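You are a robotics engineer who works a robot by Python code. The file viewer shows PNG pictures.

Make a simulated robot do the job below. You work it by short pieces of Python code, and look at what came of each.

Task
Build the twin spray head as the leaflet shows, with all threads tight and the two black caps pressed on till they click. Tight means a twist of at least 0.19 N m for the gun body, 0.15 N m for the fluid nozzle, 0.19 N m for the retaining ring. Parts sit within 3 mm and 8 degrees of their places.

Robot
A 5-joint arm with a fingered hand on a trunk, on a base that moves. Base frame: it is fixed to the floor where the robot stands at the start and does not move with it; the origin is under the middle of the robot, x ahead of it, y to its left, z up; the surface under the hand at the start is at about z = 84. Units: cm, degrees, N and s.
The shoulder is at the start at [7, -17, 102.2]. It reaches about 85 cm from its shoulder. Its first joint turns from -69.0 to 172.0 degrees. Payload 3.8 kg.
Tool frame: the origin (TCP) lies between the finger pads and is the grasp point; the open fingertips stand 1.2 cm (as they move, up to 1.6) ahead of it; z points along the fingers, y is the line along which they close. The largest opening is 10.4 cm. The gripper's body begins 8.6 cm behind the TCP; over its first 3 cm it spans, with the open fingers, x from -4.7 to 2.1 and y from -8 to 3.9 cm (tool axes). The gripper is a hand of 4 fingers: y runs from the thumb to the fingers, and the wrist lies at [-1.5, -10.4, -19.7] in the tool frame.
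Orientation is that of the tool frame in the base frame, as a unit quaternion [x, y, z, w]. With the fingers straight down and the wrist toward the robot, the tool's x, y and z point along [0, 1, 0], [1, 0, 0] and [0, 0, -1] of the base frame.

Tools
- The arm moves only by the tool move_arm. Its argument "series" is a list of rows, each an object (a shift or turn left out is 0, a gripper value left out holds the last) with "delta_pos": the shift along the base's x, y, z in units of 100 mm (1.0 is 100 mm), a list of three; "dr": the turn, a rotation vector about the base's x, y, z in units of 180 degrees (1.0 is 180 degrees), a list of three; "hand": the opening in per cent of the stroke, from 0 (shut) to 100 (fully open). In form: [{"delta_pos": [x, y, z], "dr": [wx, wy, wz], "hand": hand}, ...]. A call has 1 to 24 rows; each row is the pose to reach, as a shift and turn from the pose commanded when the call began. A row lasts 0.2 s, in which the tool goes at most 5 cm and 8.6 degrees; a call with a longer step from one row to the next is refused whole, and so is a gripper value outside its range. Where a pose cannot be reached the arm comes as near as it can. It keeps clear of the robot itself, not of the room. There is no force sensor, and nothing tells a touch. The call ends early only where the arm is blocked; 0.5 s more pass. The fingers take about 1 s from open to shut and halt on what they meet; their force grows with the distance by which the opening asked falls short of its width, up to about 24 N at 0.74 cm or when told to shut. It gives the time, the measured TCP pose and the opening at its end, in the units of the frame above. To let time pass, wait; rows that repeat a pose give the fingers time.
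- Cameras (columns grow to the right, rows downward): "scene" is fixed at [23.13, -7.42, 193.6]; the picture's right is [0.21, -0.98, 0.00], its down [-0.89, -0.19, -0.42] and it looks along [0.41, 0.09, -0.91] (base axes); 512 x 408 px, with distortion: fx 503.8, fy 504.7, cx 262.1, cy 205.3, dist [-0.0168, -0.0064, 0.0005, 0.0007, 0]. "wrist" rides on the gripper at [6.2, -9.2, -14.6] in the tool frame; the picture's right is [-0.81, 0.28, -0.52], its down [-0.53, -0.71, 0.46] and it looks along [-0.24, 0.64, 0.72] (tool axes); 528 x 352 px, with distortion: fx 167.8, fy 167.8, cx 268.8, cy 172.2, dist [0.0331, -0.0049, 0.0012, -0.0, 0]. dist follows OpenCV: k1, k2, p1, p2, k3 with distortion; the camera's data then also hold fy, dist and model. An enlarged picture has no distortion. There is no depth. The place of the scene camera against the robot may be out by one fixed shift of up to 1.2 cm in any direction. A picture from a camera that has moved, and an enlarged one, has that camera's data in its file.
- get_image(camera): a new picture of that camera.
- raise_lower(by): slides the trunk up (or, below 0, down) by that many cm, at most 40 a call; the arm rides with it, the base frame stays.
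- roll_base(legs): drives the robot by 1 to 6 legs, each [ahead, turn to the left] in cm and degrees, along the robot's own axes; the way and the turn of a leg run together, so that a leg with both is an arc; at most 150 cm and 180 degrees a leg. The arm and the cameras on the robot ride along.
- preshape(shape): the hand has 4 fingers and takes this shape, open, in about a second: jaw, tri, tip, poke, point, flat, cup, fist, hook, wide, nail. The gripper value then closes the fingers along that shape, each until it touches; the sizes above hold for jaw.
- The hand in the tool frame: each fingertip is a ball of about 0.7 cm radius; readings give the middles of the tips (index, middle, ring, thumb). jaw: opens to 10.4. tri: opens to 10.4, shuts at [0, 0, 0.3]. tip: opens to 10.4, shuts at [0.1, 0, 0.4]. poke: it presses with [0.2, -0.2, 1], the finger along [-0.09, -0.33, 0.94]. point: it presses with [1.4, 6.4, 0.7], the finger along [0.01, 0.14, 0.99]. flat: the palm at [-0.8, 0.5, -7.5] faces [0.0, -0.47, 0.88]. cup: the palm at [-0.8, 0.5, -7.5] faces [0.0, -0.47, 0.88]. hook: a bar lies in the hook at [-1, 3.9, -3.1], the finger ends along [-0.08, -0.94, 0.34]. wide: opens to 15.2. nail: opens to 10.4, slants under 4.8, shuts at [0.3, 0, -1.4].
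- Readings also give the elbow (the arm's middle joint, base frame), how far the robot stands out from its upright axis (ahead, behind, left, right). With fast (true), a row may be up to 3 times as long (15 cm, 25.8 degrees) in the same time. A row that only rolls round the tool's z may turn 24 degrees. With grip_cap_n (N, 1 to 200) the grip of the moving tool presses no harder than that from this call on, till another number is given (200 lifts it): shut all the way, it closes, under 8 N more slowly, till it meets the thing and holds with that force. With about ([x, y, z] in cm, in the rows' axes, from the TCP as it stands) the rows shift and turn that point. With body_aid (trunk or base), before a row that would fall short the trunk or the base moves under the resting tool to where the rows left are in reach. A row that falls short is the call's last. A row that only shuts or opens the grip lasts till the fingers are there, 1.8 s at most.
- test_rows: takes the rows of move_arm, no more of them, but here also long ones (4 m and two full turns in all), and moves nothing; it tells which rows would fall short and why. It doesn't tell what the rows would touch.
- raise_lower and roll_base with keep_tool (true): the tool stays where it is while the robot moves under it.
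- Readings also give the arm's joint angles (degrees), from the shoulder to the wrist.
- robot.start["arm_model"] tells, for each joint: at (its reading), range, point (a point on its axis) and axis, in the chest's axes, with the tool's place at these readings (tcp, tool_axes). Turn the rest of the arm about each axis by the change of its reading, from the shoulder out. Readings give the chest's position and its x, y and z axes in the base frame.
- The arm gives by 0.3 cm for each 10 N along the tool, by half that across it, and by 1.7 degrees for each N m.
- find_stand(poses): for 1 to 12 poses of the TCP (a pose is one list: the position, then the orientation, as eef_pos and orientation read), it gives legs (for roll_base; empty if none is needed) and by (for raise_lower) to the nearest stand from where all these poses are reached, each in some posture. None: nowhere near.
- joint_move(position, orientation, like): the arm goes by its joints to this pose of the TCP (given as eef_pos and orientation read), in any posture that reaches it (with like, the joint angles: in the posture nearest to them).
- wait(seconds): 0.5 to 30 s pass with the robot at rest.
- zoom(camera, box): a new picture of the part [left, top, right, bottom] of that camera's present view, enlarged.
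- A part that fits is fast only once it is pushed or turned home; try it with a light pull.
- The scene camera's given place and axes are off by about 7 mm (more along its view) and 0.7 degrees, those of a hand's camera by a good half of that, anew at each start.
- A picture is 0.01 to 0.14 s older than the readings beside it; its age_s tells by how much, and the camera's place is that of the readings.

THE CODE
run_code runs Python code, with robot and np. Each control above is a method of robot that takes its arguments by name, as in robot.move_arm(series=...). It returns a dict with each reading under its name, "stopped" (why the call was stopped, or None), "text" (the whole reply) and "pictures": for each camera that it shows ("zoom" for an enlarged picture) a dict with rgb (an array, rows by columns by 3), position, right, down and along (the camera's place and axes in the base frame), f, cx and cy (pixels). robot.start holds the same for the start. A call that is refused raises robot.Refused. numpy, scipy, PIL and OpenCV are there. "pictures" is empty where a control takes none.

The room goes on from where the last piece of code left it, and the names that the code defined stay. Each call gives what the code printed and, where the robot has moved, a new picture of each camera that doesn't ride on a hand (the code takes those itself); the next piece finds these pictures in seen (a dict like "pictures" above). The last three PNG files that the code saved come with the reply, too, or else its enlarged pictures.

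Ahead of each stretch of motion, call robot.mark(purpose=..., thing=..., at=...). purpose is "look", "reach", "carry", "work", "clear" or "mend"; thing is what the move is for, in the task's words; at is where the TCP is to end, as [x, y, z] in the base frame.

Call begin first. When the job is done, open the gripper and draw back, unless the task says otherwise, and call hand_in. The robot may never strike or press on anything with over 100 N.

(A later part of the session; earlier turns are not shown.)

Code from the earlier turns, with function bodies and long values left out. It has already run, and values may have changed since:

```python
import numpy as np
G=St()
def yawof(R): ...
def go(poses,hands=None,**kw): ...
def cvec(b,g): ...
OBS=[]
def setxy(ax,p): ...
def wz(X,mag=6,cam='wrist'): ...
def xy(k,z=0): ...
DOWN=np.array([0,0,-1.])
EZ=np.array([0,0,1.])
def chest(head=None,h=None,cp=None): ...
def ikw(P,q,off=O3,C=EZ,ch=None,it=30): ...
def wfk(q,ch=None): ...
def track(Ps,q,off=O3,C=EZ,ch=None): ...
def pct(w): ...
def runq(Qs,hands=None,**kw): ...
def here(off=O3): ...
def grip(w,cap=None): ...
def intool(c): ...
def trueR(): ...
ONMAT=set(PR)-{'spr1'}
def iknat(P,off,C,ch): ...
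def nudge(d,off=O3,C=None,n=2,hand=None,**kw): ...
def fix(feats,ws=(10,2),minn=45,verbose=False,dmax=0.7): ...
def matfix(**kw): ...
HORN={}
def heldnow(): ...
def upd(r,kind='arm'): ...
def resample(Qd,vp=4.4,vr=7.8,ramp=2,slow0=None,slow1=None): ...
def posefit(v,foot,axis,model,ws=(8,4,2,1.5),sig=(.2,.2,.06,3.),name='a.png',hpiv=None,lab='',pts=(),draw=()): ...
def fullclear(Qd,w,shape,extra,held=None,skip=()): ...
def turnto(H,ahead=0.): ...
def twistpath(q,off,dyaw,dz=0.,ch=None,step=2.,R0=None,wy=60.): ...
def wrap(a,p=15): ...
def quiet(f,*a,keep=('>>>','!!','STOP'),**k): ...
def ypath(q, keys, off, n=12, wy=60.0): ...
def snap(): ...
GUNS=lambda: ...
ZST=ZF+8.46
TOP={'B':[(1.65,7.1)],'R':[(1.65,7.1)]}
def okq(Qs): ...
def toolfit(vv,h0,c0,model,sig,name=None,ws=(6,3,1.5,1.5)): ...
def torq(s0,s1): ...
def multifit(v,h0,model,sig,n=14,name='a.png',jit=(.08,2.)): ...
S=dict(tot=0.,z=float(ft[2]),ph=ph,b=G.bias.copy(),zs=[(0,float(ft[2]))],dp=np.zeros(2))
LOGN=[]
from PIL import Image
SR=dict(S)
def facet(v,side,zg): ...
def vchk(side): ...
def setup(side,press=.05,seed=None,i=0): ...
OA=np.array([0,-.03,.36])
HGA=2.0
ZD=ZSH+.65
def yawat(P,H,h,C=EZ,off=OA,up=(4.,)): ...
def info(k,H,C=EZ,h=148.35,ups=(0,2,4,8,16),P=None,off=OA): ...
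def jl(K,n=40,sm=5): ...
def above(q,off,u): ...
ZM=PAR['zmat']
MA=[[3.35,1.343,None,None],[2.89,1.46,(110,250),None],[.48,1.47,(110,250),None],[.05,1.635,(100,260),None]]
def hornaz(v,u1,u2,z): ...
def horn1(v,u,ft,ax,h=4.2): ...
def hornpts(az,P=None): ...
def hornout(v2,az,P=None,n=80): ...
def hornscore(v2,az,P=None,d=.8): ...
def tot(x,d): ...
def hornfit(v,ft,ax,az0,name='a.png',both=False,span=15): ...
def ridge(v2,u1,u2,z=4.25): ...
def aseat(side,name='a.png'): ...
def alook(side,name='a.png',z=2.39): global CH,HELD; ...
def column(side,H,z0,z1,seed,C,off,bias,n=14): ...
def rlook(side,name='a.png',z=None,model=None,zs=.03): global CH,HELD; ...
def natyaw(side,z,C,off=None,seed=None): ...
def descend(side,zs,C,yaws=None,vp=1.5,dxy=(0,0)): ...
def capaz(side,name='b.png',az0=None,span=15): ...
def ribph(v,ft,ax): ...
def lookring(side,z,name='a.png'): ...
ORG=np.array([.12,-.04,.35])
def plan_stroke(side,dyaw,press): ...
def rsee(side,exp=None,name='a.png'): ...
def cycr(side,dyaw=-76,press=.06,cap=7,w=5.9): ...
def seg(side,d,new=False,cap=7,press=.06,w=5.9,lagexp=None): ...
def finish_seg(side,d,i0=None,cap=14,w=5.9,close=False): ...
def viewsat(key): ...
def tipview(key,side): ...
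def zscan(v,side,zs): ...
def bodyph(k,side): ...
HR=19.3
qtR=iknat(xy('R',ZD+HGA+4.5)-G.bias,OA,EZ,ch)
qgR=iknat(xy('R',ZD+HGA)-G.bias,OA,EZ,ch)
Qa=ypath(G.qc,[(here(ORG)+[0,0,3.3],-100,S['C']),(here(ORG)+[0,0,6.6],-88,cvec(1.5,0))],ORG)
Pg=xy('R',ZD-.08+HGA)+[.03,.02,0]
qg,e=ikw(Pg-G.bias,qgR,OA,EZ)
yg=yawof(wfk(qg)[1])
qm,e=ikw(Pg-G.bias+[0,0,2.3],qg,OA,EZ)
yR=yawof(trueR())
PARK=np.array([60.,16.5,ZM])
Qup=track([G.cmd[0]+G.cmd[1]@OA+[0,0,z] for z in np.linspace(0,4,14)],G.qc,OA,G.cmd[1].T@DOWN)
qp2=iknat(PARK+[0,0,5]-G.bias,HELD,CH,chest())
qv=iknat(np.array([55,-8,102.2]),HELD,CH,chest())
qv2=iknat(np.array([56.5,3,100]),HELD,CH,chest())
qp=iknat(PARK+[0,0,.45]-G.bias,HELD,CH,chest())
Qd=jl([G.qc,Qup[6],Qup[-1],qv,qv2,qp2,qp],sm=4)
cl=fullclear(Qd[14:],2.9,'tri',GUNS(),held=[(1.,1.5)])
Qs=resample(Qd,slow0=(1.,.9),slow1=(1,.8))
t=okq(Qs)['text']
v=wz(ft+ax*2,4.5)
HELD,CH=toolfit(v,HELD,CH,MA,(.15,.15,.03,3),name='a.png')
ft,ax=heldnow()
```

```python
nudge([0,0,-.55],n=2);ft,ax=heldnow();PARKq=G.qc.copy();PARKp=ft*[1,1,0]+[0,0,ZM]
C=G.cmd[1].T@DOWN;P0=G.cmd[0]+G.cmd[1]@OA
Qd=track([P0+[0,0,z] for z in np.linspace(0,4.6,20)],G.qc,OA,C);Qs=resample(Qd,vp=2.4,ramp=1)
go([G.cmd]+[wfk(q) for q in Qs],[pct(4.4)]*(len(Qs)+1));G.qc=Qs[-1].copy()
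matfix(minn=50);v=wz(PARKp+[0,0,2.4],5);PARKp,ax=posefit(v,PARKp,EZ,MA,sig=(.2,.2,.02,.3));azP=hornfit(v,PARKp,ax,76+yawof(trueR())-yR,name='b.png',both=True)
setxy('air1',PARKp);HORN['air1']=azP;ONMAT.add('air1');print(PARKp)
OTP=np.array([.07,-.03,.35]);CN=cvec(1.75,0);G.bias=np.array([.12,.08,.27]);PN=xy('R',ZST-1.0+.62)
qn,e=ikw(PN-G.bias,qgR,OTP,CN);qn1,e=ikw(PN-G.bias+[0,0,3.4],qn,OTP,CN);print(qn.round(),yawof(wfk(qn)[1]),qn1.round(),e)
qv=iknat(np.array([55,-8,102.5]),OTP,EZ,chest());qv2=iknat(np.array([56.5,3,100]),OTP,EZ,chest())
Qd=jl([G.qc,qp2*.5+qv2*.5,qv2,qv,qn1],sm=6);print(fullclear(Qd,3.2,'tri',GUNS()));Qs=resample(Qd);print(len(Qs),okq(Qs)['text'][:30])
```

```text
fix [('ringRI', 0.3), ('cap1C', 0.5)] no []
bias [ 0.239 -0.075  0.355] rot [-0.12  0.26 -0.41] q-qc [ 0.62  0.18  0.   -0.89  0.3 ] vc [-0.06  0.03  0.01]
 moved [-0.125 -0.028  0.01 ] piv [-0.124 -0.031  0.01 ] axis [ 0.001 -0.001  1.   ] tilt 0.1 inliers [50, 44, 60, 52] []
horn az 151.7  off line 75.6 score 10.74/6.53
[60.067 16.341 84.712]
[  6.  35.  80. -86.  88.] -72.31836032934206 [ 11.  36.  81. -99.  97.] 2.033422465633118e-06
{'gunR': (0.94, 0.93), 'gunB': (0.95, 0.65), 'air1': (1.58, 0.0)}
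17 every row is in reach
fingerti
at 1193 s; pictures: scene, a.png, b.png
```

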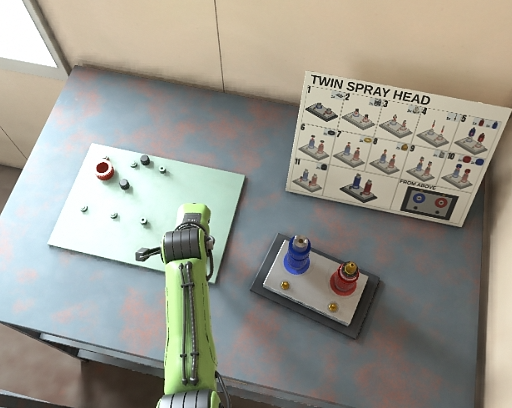

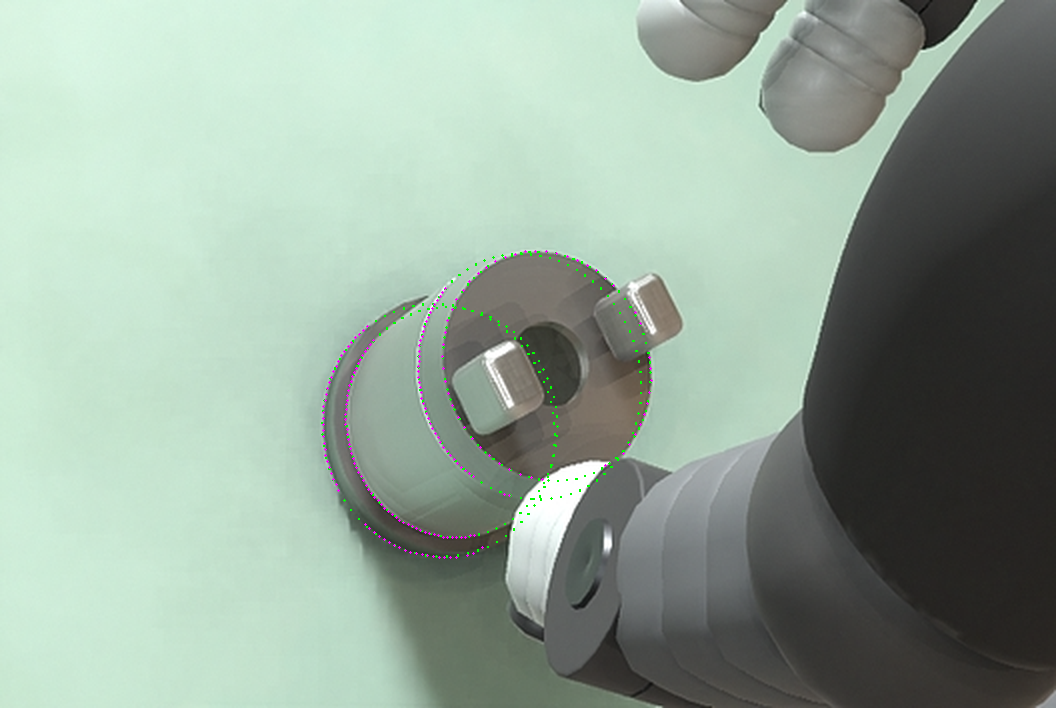

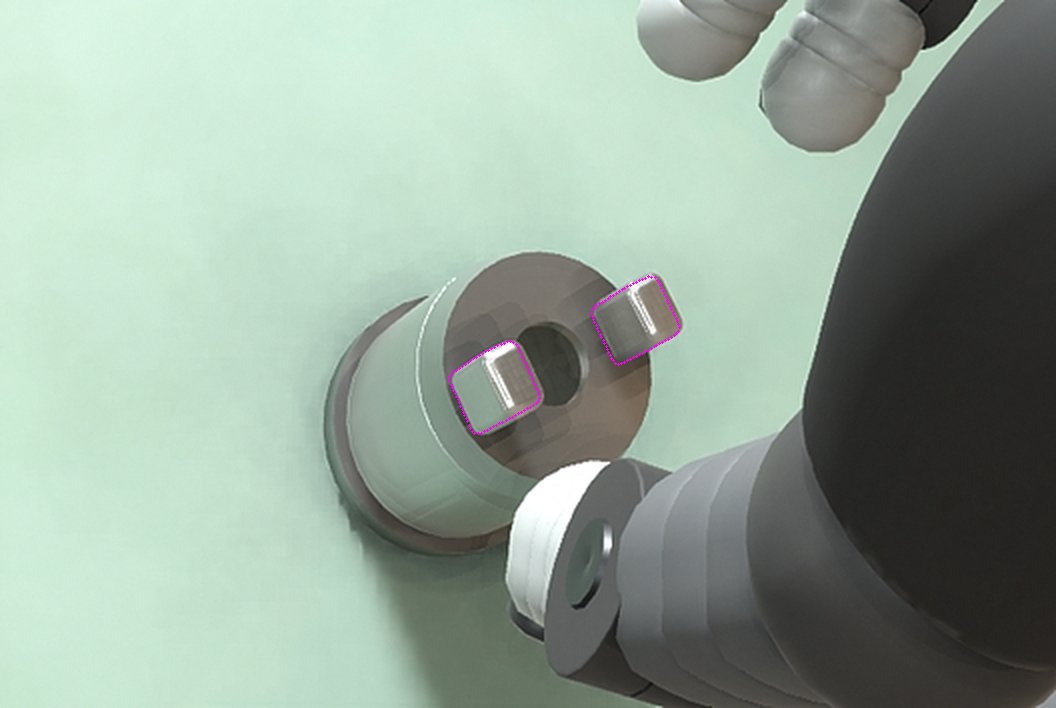

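```python
robot.mark(purpose='mend',thing='fluid nozzle',at=[float(x) for x in PN+[0,0,.35]])
upd(robot.preshape(shape='tip'));print(G.st['opening'],G.st['fingertips'])
qv=iknat(np.array([54.5,-8,103.5]),OTP,EZ,chest());qv2=iknat(np.array([56,3,101]),OTP,EZ,chest())
Qd=jl([G.qc,qp2*.5+qv2*.5,qv2,qv,qn1],sm=6);cl=fullclear(Qd,3.2,'tri',GUNS());print(cl);Qs=resample(Qd);assert okq(Qs)['text'].startswith('every') and min(c[0] for c in cl.values())>.8
runq(Qs,[pct(3.1)]*len(Qs));fix(['discB','discR']);print(intool(PN),G.st['fingertips'])
S.clear();S.update(SR);S['C']=CN
```

```text
9.56 [[0.12, 5.72, 0.24], [-0.91, -0.39, -4.23], [-2.54, -0.69, -5.62], [0.0, -5.9, 0.16]]
{'gunR': (1.2, 0.95), 'air1': (1.57, 0.0), 'gunB': (1.82, 0.64)}
fix [('discB', 0.2), ('discR', 0.3)] no []
bias [ 0.185 -0.018  0.31 ] rot [ 0.09  0.22 -0.46] q-qc [ 0.83  0.09 -0.59 -0.4  -0.33] vc [ 0.04 -0.02 -0.04]
[ 0.021 -0.058  3.787] [[0.18, 2.2, 0.38], [-0.83, -0.37, -4.7], [-2.54, -0.69, -5.62], [-0.04, -2.38, 0.31]]
at 1199 s; pictures: scene, 2641_zoom.png, 2642_zoom.png
```

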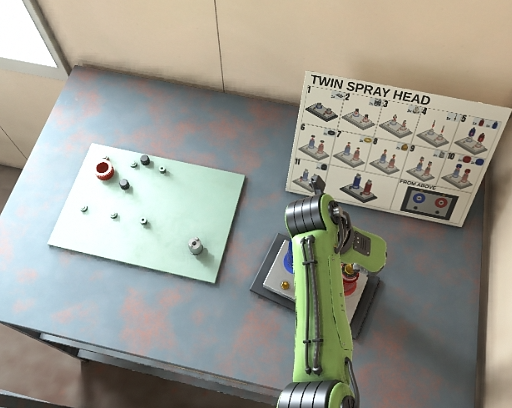

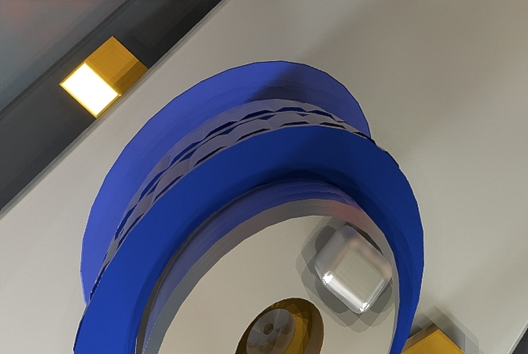

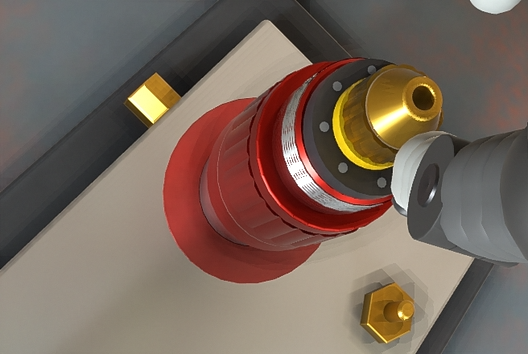

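```python
PN=xy('R',ZST-1.0+.68);G.bias=np.array([.14,.03,.29])
Qd=ypath(G.qc,[(PN,-88,CN)],OTP);print((wfk(Qd[-1])[1].T@DOWN).round(3));runq(resample(Qd,vp=2,ramp=1))
def nsee(side='R',exp=0.,name='a.png'):
    quiet(fix,['discB','discR']);vs=[o['v'] for o in OBS if o['f']=='disc'+side and o['v']['key']==len(G.log)]
    if not vs: print('NO DISC');return
    v=vs[0];z,f1_,a1,f2_,a2,ph=facet(v,side,ZST-.99);d=wrap(ph[0]-S['ph']-exp,30)+exp;S['tot']+=d;S['ph']=ph[0]
    T=np.array(G.st['fingertips'])[[0,3] if G.st['shape']=='tip' else [0,1,3]];c=intool(xy(side,97.85))
    print('d %.1f tot %.1f'%(d,S['tot']),'q',ph[1],'f-tot %.1f(%.0f) %.1f(%.0f)'%(wrap(f1_-S['tot'],11.25),a1,wrap(f2_-S['tot'],11.25),a2),'z~%.0f'%((z+.585)*3600),'c',c.round(2),'rho',np.linalg.norm(T[:,:2]-c[:2],axis=1).round(2),'ang',np.degrees(np.arctan2(T[:,1]-c[1],T[:,0]-c[0])).round(),'tips',T.ravel(),'op',G.st['opening'],'bias',G.bias.round(2),'yaw %.1f'%yawof(trueR()),'t',G.st['time_s'])
    if name: Image.fromarray(np.asarray(wz(xy(side,98.),6)['rgb']).astype('uint8')).resize((1056,708),Image.LANCZOS).save(name)
nsee(name='b.png');grip(0,16);nsee()
```

```text
[-0.005  0.062  0.998]
d 0.8 tot -1474.8 q 1.0 f-tot -1.4(13) -1.1(6) z~-1451 c [ 0.04 -0.09  0.37] rho [2.29 2.29] ang [ 87. -92.] tips [ 0.18  2.2   0.38 -0.04 -2.38  0.31] op 3.24 bias [ 0.17 -0.03  0.29] yaw -88.8 t 1200.2
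opening 1.53 [[0.06, 1.02, 0.25], [-0.86, -0.37, -5.27], [-2.52, -0.63, -6.13], [-0.04, -1.27, 0.21]]
d 0.1 tot -1474.7 q 0.99 f-tot -1.1(13) -1.1(4) z~-1493 c [-0.   -0.1   0.38] rho [1.12 1.17] ang [ 87. -92.] tips [ 0.06  1.02  0.25 -0.04 -1.27  0.21] op 1.53 bias [ 0.22 -0.04  0.3 ] yaw -88.9 t 1201.9
at 1202 s; pictures: scene, b.png, a.png
```

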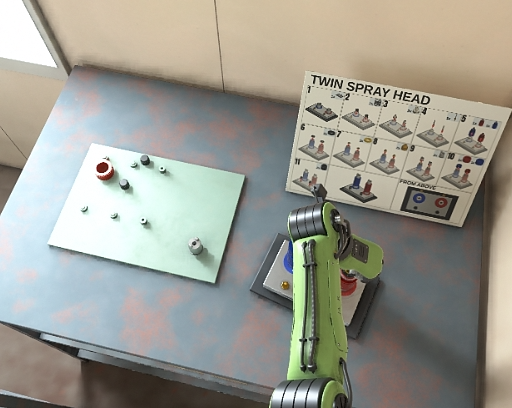

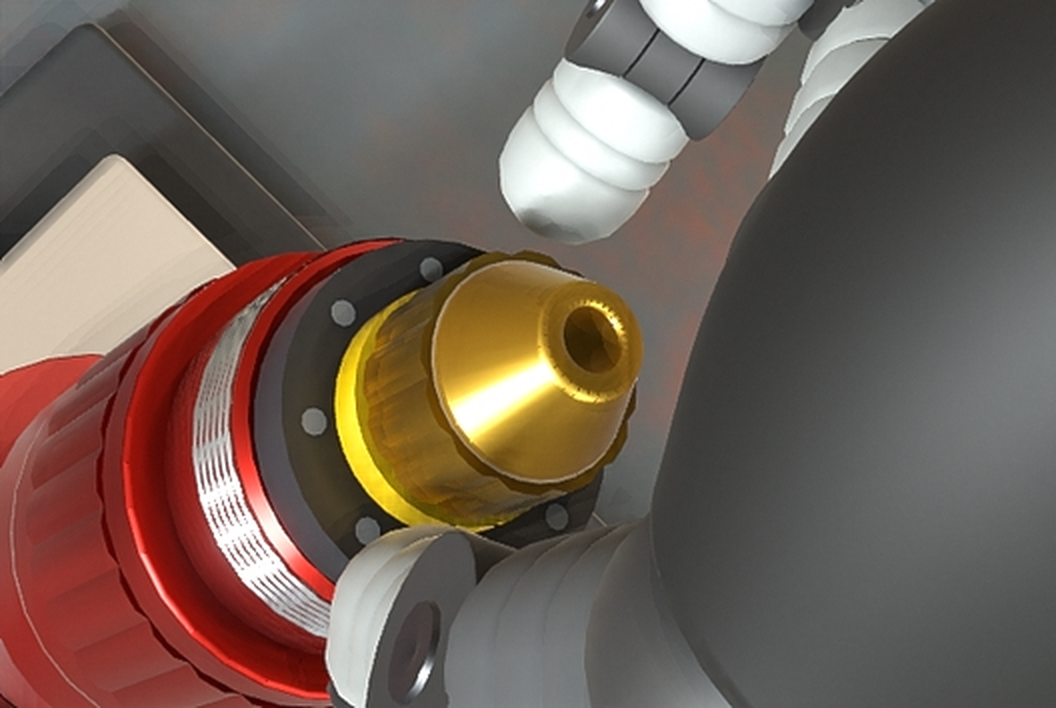

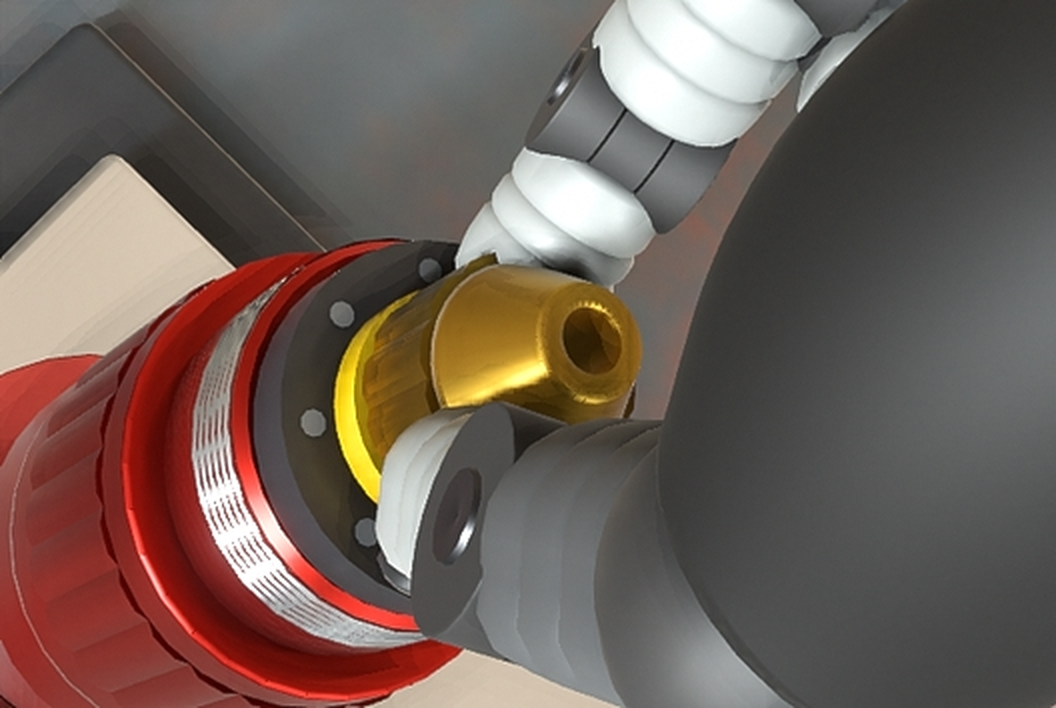

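```python
for l in LOGN: print(np.round(l,2))
print([ (L['time_s'],L['opening'],np.array(L['fingertips'])[[0,3]].ravel()) for L in G.log[-4:]])
print(G.st['text'])
```

```text
[ 8.   73.52  0.99  1.52 11.51]
[8.   9.34 0.98 1.5  4.78]
[ 14.   -61.59   0.97   1.45   7.34]
[  24.   -118.04    0.95    1.42    6.38]
[  24.   -187.69    0.99    1.49   -4.98]
[  14.   -254.66    1.07    1.59   12.52]
[  14.   -317.89    1.19    1.55    7.41]
[  10.   -372.13    1.03    1.51    0.07]
[  10.   -448.94    0.98    1.57    0.98]
[  10.   -524.81    0.97    1.5     3.27]
[  10.   -598.13    0.86    1.53    4.77]
[  10.   -670.44    0.96    1.5     2.74]
[  10.   -744.02    0.91    1.52    3.9 ]
[  10.   -816.65    0.96    1.57    6.04]
[  10.   -887.13    0.94    1.58    3.89]
[  10.   -960.01    0.99    1.53    4.14]
[   10.   -1032.27     0.89     1.55     6.05]
[   10.   -1103.14     0.98     1.54     5.83]
[   10.   -1173.94     0.93     1.5      4.29]
[   10.   -1246.23     0.97     1.52     3.18]
[(1194.2, 9.56, array([ 0.12,  5.72,  0.24,  0.  , -5.9 ,  0.16])), (1199.0, 3.24, array([ 0.18,  2.2 ,  0.38, -0.04, -2.38,  0.31])), (1200.2, 3.24, array([ 0.18,  2.2 ,  0.38, -0.04, -2.38,  0.31])), (1201.9, 1.53, array([ 0.06,  1.02,  0.25, -0.04, -1.27,  0.21]))]
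time_s: 1201.9
eef_pos: [58.01, -17.32, 98.24]
orientation: [0.999, 0.011, 0.0, -0.031]
opening: 1.53
shape: tip
fingertips: [[0.06, 1.02, 0.25], [-0.86, -0.37, -5.27], [-2.52, -0.63, -6.13], [-0.04, -1.27, 0.21]]
joint angles: [12.6, 33.9, 0.0, 73.9, 0.0, -94.4, 98.4]
elbow: [28.41, -11.73, 121.76]
joints allow a turn about the tool's z of: [40.0, 0.0]
trunk travel left (down, up): [-93.6, 0.4]
robot x, y, heading: [1.08, 16.7, 19.4]
stands out: [53.2, 27.2, 30.9, 55.9]
chest position: [1.17, 16.47, 148.38]
chest axes: [[0.9424, 0.3346, -0.0002], [-0.3346, 0.9424, 0.0003], [0.0003, -0.0003, 1.0]]
at 1202 s; pictures: none, as the robot has not moved
```

```python
def nsetup(side,off,C,b,seed,h=.68,n=78):
    q1,e=ikw(xy(side,ZST-1.0+h)-b,seed,off,C);assert e<.01
    G.twf,G.twres=twistpath(q1,off,-n,0.,step=1.);print('path',len(G.twf),G.twres.max().round(1),'yaw0 %.1f'%yawof(wfk(q1)[1]),G.twf[-1].round())
def goto_i(i,w=3.0,opened=False):
    Qd=np.linspace(G.qc,G.twf[i],20)
    ic=int(np.argmin(abs(G.twf-G.qc).max(1)));st=1 if i>ic else -1;Qd=G.twf[ic:(i+st if i+st>=0 else None):st];Qd=Qd+(G.qc-Qd[0])*np.linspace(1,0,len(Qd))[:,None]
    Qs=resample(Qd,vr=8.3,ramp=1);P=([] if opened else [G.cmd])+[wfk(q) for q in Qs];go(P,[pct(w)]*len(P));G.qc=Qs[-1].copy();S['i']=i
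def flick(side,idx,cap,w=3.0,exp=-10):
    Qs=[G.twf[i] for i in idx];t0=G.st['time_s']
    ok=go([wfk(q) for q in Qs]+[wfk(Qs[-1])],[0]*(len(Qs)-1)+[pct(w)]*2,grip_cap_n=cap,fast=True);G.qc=Qs[-1].copy();S['i']=idx[-1]
    print(ok,'dt %.1f'%(G.st['time_s']-t0),(G.q-G.qc).round(1));nsee(side,exp)
nsetup('R',OTP,CN,np.array([.16,.03,.29]),qn)
goto_i(0);nsee(name=None)
flick('R',(0,22,46,70,76),20)
```

```text
path 79 2.4 yaw0 -72.0 [  44.   30.   23. -101.  142.]
d 1.5 tot -1473.2 q 1.0 f-tot -2.0(12) -1.0(7) z~-1418 c [ 0.04 -0.07  0.36] rho [2.25 2.32] ang [ 91. -89.] tips [ 0.01  2.18  0.41  0.1  -2.39  0.32] op 3.01 bias [0.2  0.   0.28] yaw -72.5 t 1203.8
True dt 2.6 [ 0.9  0.3 -1.   0.3 -0. ]
d -15.8 tot -1489.0 q 1.0 f-tot 0.2(23) 1.1(23) z~-1484 c [-0.    0.08  0.48] rho [2.64 2.46] ang [ 89. -89.] tips [ 0.04  2.72  0.46  0.02 -2.38  0.25] op 3.26 bias [0.29 0.03 0.4 ] yaw -148.2 t 1206.4
at 1206 s; pictures: scene, a.png
```

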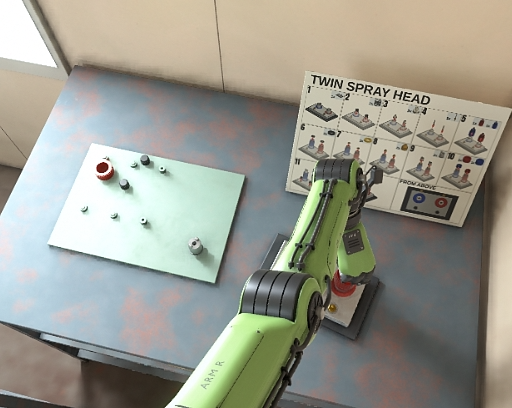

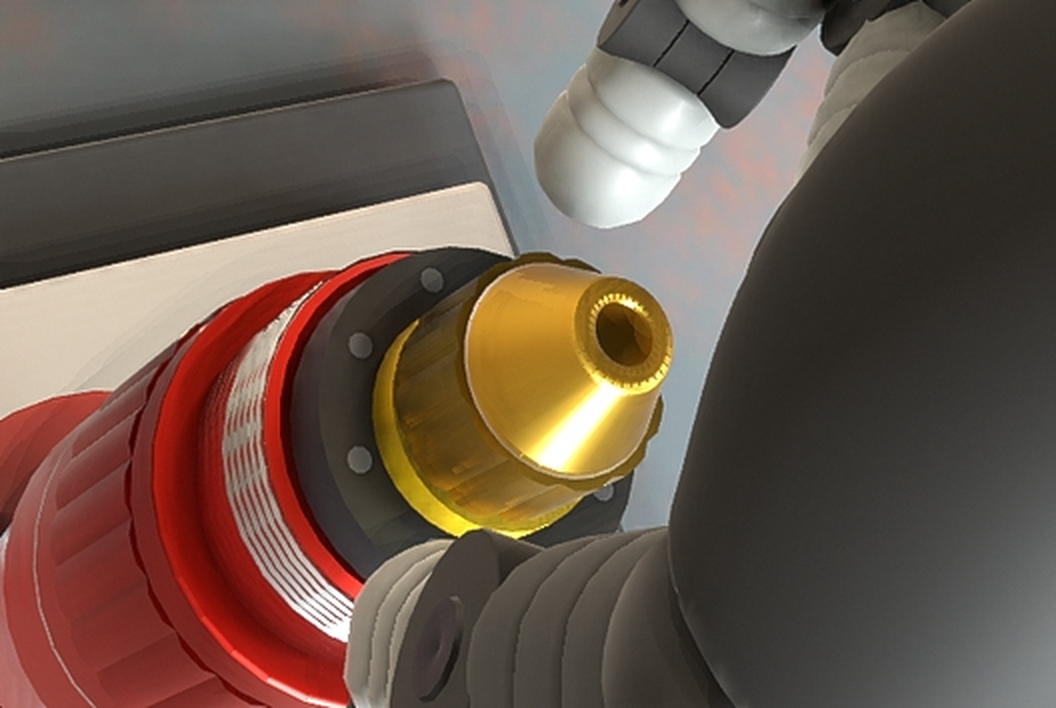

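```python
goto_i(16,opened=True);nsee(name=None)
grip(0,9);nsee(name='b.png')
```

```text
d 1.6 tot -1487.4 q 1.0 f-tot -1.7(11) -0.4(6) z~-1464 c [-0.07 -0.08  0.39] rho [2.35 2.17] ang [ 87. -87.] tips [ 0.05  2.26  0.4   0.05 -2.25  0.25] op 3.15 bias [ 0.33 -0.06  0.3 ] yaw -88.3 t 1208.9
opening 1.48 [[0.15, 0.96, 0.26], [-0.81, -0.36, -5.18], [-2.48, -0.67, -5.96], [0.04, -1.31, 0.12]]
d -0.8 tot -1488.2 q 1.0 f-tot -0.9(8) 0.4(7) z~-1529 c [-0.24 -0.09  0.41] rho [1.12 1.25] ang [ 70. -77.] tips [ 0.15  0.96  0.26  0.04 -1.31  0.12] op 1.48 bias [ 0.51 -0.06  0.32] yaw -88.3 t 1210.4
at 1210 s; pictures: scene, b.png
```

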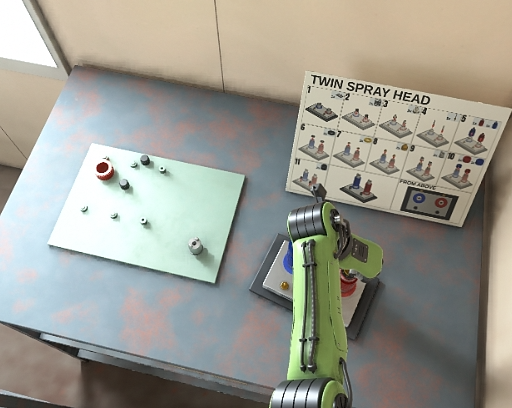

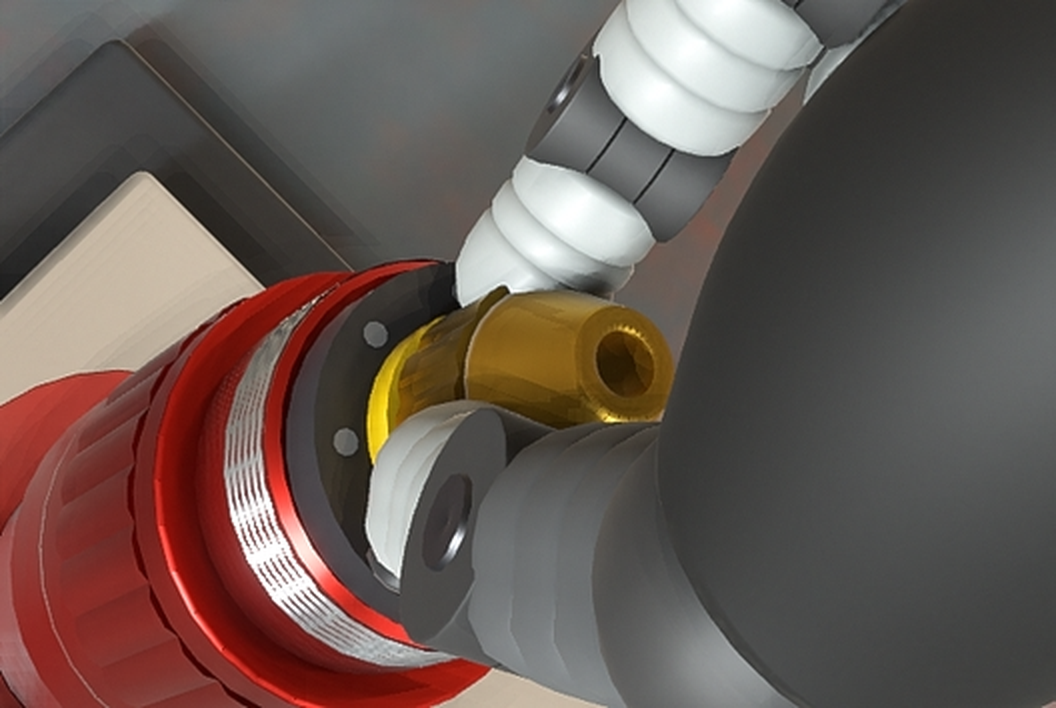

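```python
grip(pct(2.5));nsee(name=None)
nsetup('R',OTP,CN,G.bias.copy(),qn);print(G.twf[16]-G.qc)
go([wfk(G.twf[16])]*2,[pct(2.5),pct(1.45)],grip_cap_n=200);G.qc=G.twf[16].copy();nsee()
```

```text
opening 2.36 [[0.0, 1.91, 0.32], [-0.91, -0.51, -4.83], [-2.5, -0.64, -5.54], [0.03, -2.1, 0.26]]
d 0.4 tot -1487.8 q 1.0 f-tot -1.7(13) -0.9(7) z~-1464 c [-0.09 -0.11  0.36] rho [2.02 1.99] ang [ 87. -86.] tips [ 0.    1.91  0.32  0.03 -2.1   0.26] op 2.36 bias [ 0.36 -0.09  0.27] yaw -88.4 t 1211.9
path 79 2.4 yaw0 -72.2 [  44.   30.   23. -101.  142.]
[-0.221 -0.02   0.405 -0.354  0.29 ]
d -0.9 tot -1488.7 q 0.96 f-tot -0.7(9) 0.2(4) z~-1519 c [-0.17 -0.05  0.41] rho [1.3  1.54] ang [ 78. -88.] tips [ 0.1   1.22  0.28 -0.11 -1.59  0.2 ] op 1.67 bias [ 0.6  -0.11  0.31] yaw -88.3 t 1213.2
at 1213 s; pictures: scene, a.png
```

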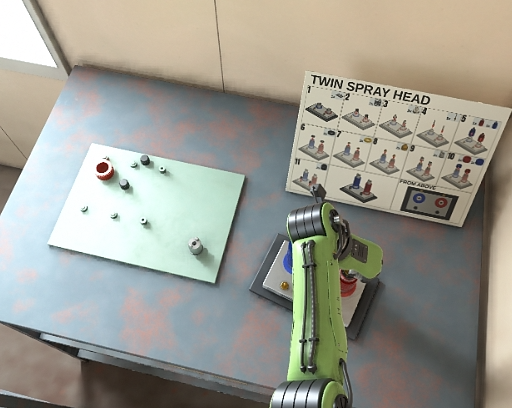

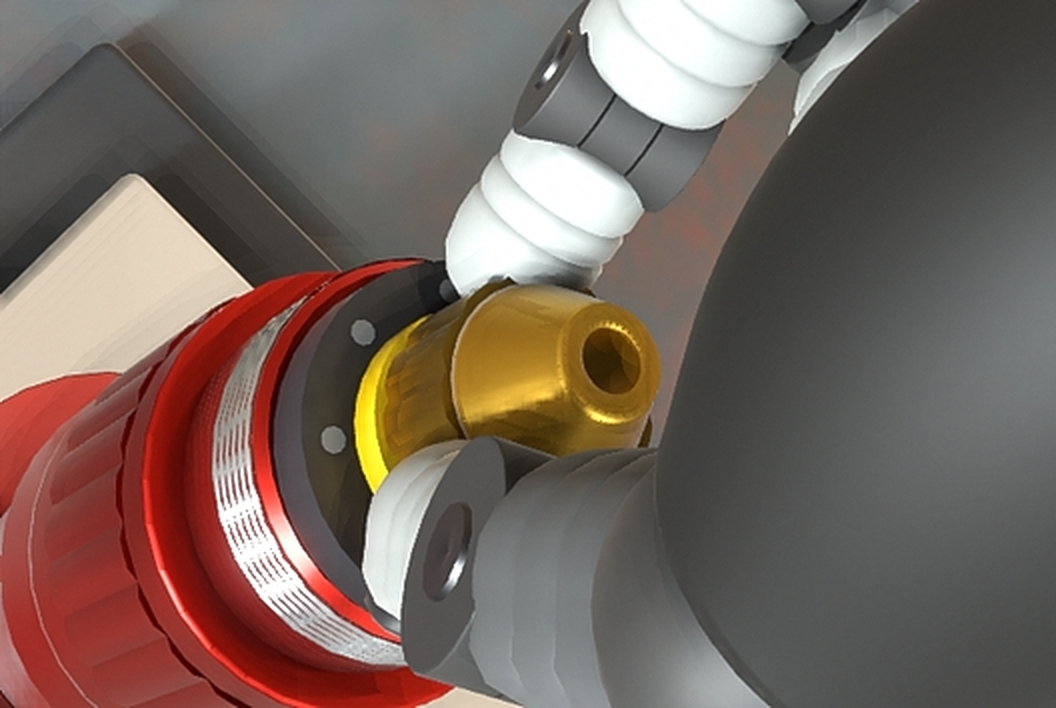

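```python
S['i']=16
def slow(d,side='R',hand=None,**kw):
    i0=S['i'];i1=i0+d;n=max(2,int(np.ceil(abs(d)/6)));runq([G.twf[int(round(i0+d*(j+1)/n))] for j in range(n)],None if hand is None else [hand]*n,**kw);S['i']=i1;nsee(side,-d/3)
slow(16);s0=snap()
```

```text
d 1.8 tot -1486.9 q 0.95 f-tot -2.8(17) -4.2(2) z~-1533 c [-0.48 -0.    0.4 ] rho [1.35 1.68] ang [ 65. -61.] tips [ 0.1   1.22  0.28  0.33 -1.47  0.19] op 1.82 bias [ 0.87 -0.22  0.31] yaw -104.2 t 1214.3
at 1214 s; pictures: scene, a.png
```

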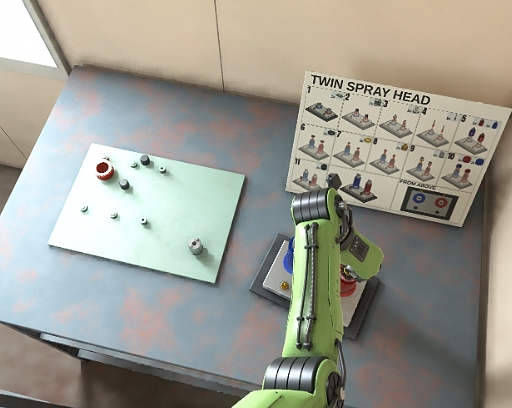

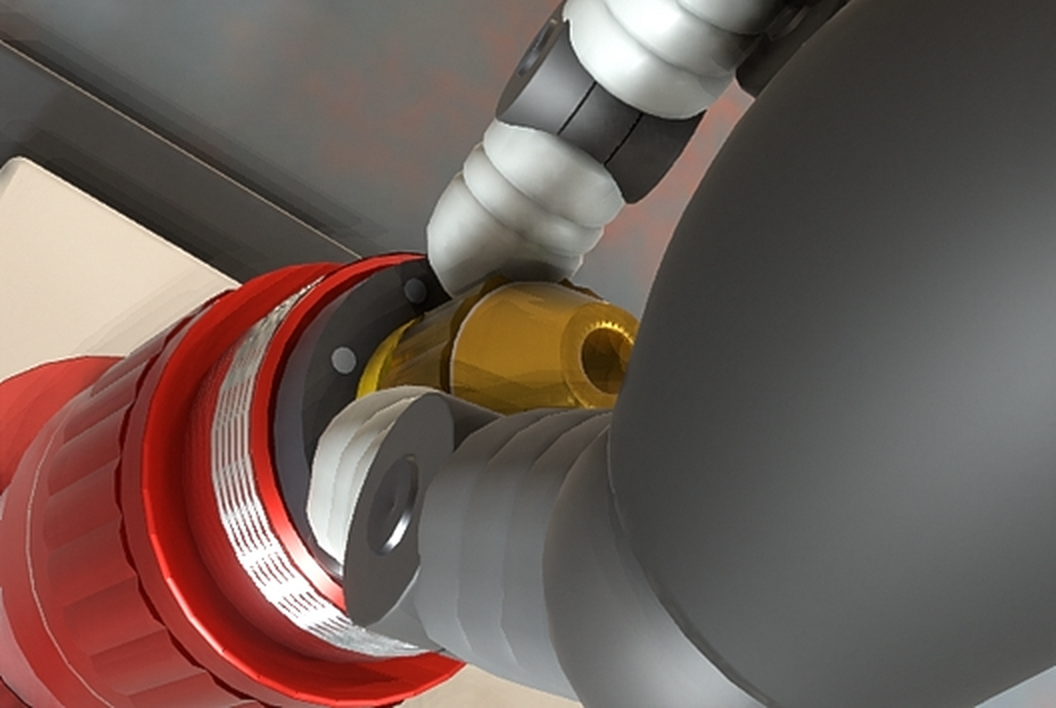

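```python
grip(pct(3.0));s1=snap();W=torq(s0,s1);nsee(name=None);print(bodyph(len(G.log),'R'))
```

```text
opening 3.23 [[-0.01, 2.23, 0.39], [-0.86, -0.36, -5.2], [-2.54, -0.72, -5.71], [-0.02, -2.22, 0.21]]
rot [ 0.004  0.429 -0.493] +- [0.025 0.019 0.008] tcp shift [-0.499  0.165  0.023] inl [2, 4, 0, 15, 19, 14, 51, 20] of 128 | readings [-0.05  0.49 -0.67] [-0.15  0.53 -0.71] [-0.53  0.14  0.18]
wrench on hand [ 33.265 -11.02   -0.77   -0.002  -0.252   0.29 ] proj [ 33.351 -10.948  -0.821  -0.063  -0.236   0.29 ] F tool [35.   2.   0.6] n [-0.97  0.26  0.01]
d -1.5 tot -1488.4 q 1.0 f-tot -1.9(10) 0.2(4) z~-1485 c [0.02 0.05 0.44] rho [2.18 2.27] ang [ 91. -91.] tips [-0.01  2.23  0.39 -0.02 -2.22  0.21] op 3.23 bias [ 0.4  -0.05  0.36] yaw -104.7 t 1215.8
('yaw -105', (np.float64(6.6), np.float64(0.37)), (np.float64(6.8), np.float64(0.22)))
at 1216 s; pictures: scene, 2708_zoom.png, 2709_zoom.png, 2710_zoom.png
```

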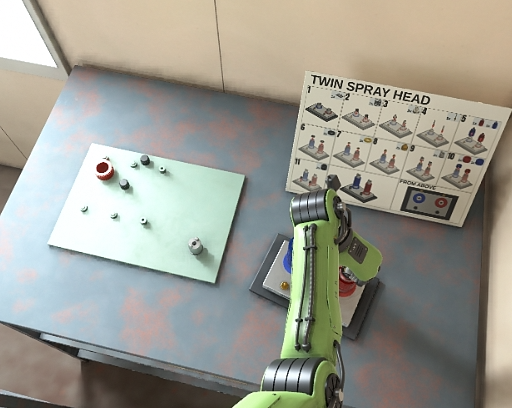

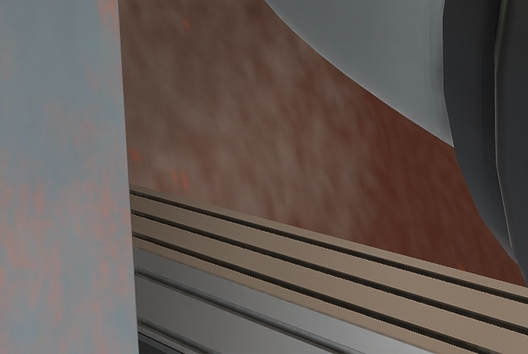

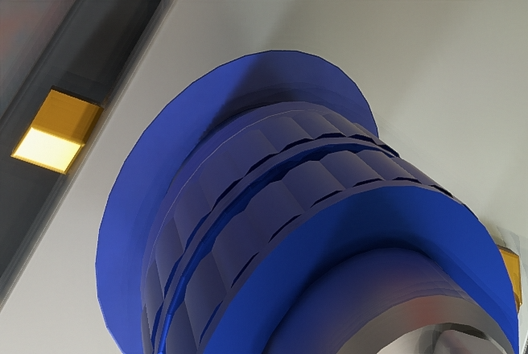

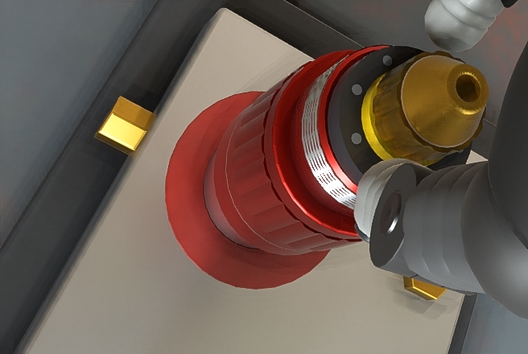

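```python
nsetup('R',OTP,CN,np.array([.3,-.02,.3]),qn);S['i']=32
goto_i(50,opened=True)
flick('R',(50,28,6,2),20,exp=14)
```

```text
path 79 2.3 yaw0 -72.5 [  44.   30.   22. -101.  142.]
True dt 2.3 [ 1.6  0.2 -1.1 -0.5 -0.1]
d 25.3 tot -1463.1 q 0.98 f-tot -1.4(9) -0.4(7) z~-1454 c [-0.07 -0.24  0.14] rho [2.48 1.69] ang [ 88. -63.] tips [ 0.04  2.24  0.32  0.7  -1.74  0.14] op 2.93 bias [ 0.47 -0.18  0.08] yaw -75.4 t 1219.4
at 1219 s; pictures: scene, a.png
```

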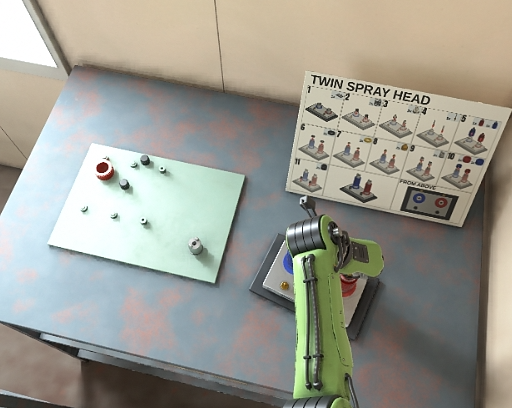

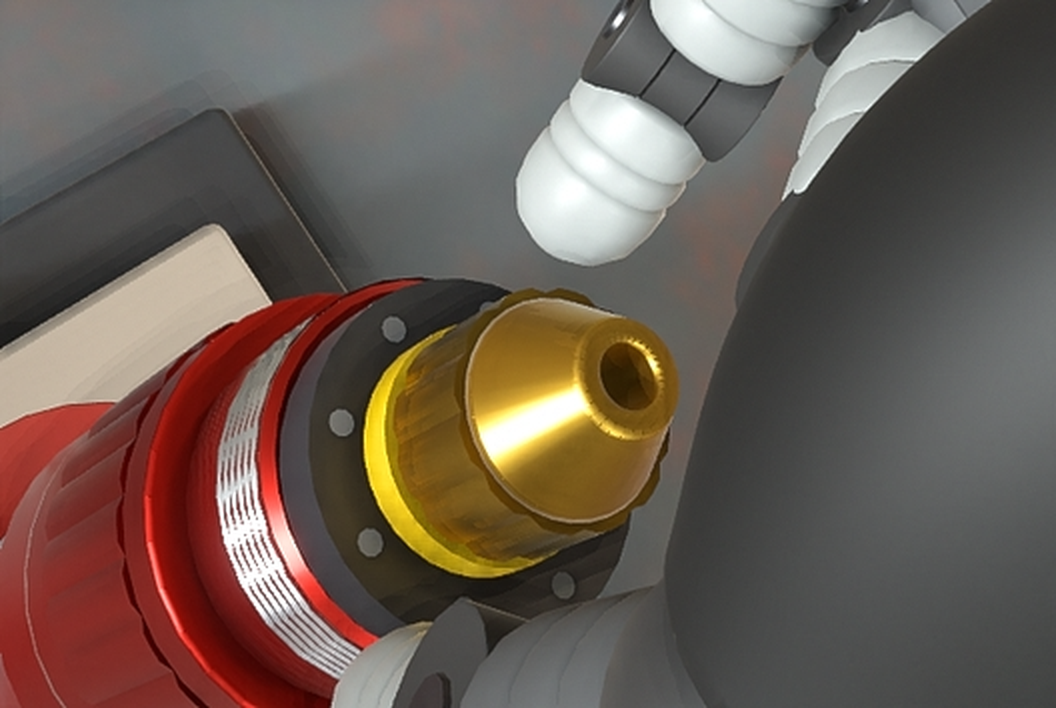

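```python
goto_i(16,w=2.5,opened=True);nsee(name=None)
go([G.cmd],[pct(1.45)],grip_cap_n=200);nsee(name=None)
slow(16);s0=snap()
```

```text
d 0.7 tot -1462.4 q 1.0 f-tot -1.7(15) -1.0(6) z~-1451 c [ 0.03 -0.18  0.41] rho [2.23 1.93] ang [ 89. -94.] tips [ 0.05  2.05  0.36 -0.1  -2.11  0.27] op 2.46 bias [ 0.29 -0.14  0.35] yaw -88.8 t 1221.5
d -1.2 tot -1463.6 q 1.0 f-tot -0.5(7) -0.1(7) z~-1487 c [ 0.02 -0.09  0.33] rho [1.51 1.64] ang [ 86. -89.] tips [ 0.13  1.41  0.28  0.04 -1.73  0.29] op 2.15 bias [ 0.3  -0.05  0.27] yaw -88.8 t 1222.4
d -11.2 tot -1474.8 q 1.0 f-tot 0.1(17) 1.8(10) z~-1515 c [-0.25 -0.11  0.38] rho [1.33 1.48] ang [ 78. -70.] tips [ 0.04  1.19  0.3   0.26 -1.5   0.29] op 1.63 bias [ 0.54 -0.17  0.33] yaw -104.6 t 1223.5
at 1223 s; pictures: scene, a.png
```

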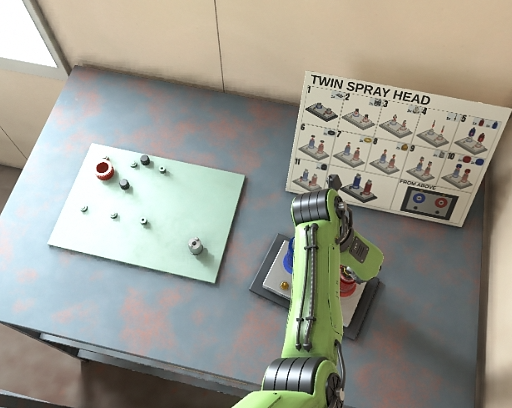

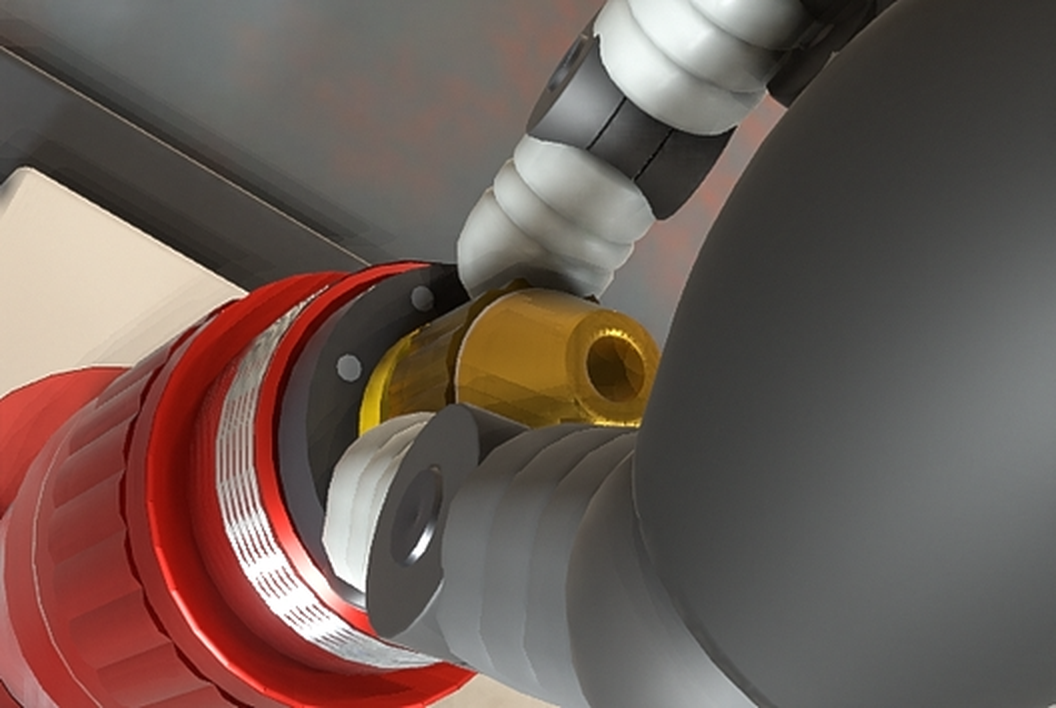

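```python
grip(pct(2.6));s1=snap();W=torq(s0,s1);nsee(name=None)
def axtorq(W,c):
    # torque about the part's axis (world z), from the wrench about the TCP; c = axis in the tool frame while loaded
    r=G.R@np.array(c)/100;return W[5]-(r[0]*W[1]-r[1]*W[0])
print(axtorq(W,[-.25,-.11,.38]))
```

```text
opening 2.82 [[0.05, 1.99, 0.35], [-0.81, -0.28, -5.01], [-2.52, -0.73, -5.63], [0.1, -2.08, 0.32]]
rot [ 0.05   0.371 -0.139] +- [0.023 0.02  0.007] tcp shift [-0.293  0.093 -0.026] inl [27, 4, 0, 34, 48, 13, 50, 19] of 203 | readings [-0.08  0.25 -0.11] [ 0.    0.38 -0.44] [-0.13  0.06 -0.21]
wrench on hand [19.552 -6.226  0.855 -0.029 -0.218  0.082] proj [19.592 -6.193  0.832 -0.057 -0.211  0.082] F tool [20.5  0.9 -0.9] n [-0.97  0.26  0.01]
d 2.2 tot -1472.6 q 1.0 f-tot -1.5(11) -0.1(8) z~-1478 c [ 0.06 -0.09  0.36] rho [2.08 1.99] ang [ 90. -89.] tips [ 0.05  1.99  0.35  0.1  -2.08  0.32] op 2.82 bias [ 0.25 -0.07  0.31] yaw -104.8 t 1224.9
0.107939792525205
at 1225 s; pictures: scene, 2750_zoom.png, 2751_zoom.png, 2752_zoom.png
```

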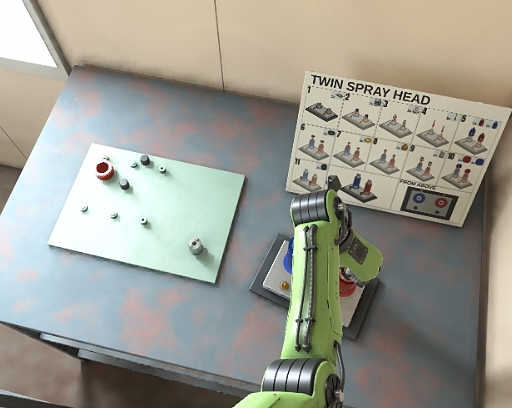

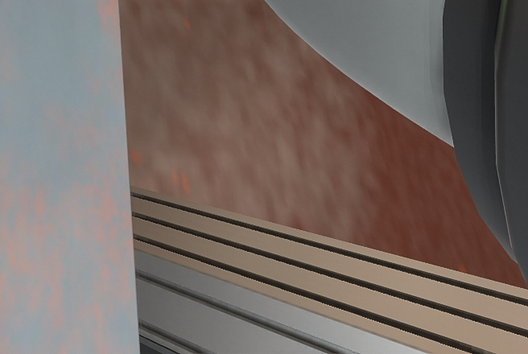

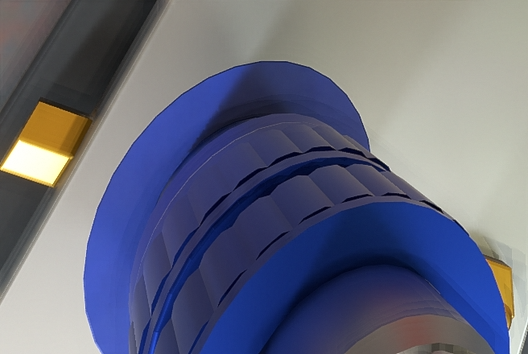

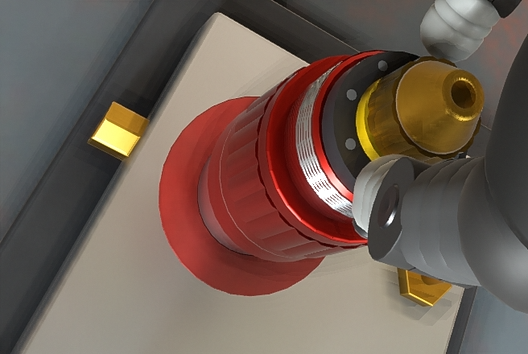

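```python
go([G.cmd],[pct(1.45)],grip_cap_n=200);nsee(name=None)
slow(18)
```

```text
d -0.1 tot -1472.7 q 1.0 f-tot -0.9(16) 0.6(5) z~-1497 c [ 0.02 -0.04  0.36] rho [1.42 1.47] ang [ 80. -88.] tips [ 0.26  1.36  0.25  0.08 -1.51  0.18] op 2.06 bias [ 0.31 -0.03  0.32] yaw -104.8 t 1226.2
d -1.3 tot -1474.0 q 1.0 f-tot -2.0(22) -0.3(11) z~-1511 c [-0.04 -0.08  0.39] rho [1.48 1.56] ang [ 87. -88.] tips [ 0.03  1.4   0.28  0.   -1.64  0.32] op 1.88 bias [ 0.36 -0.16  0.36] yaw -122.8 t 1227.3
at 1227 s; pictures: scene, a.png
```

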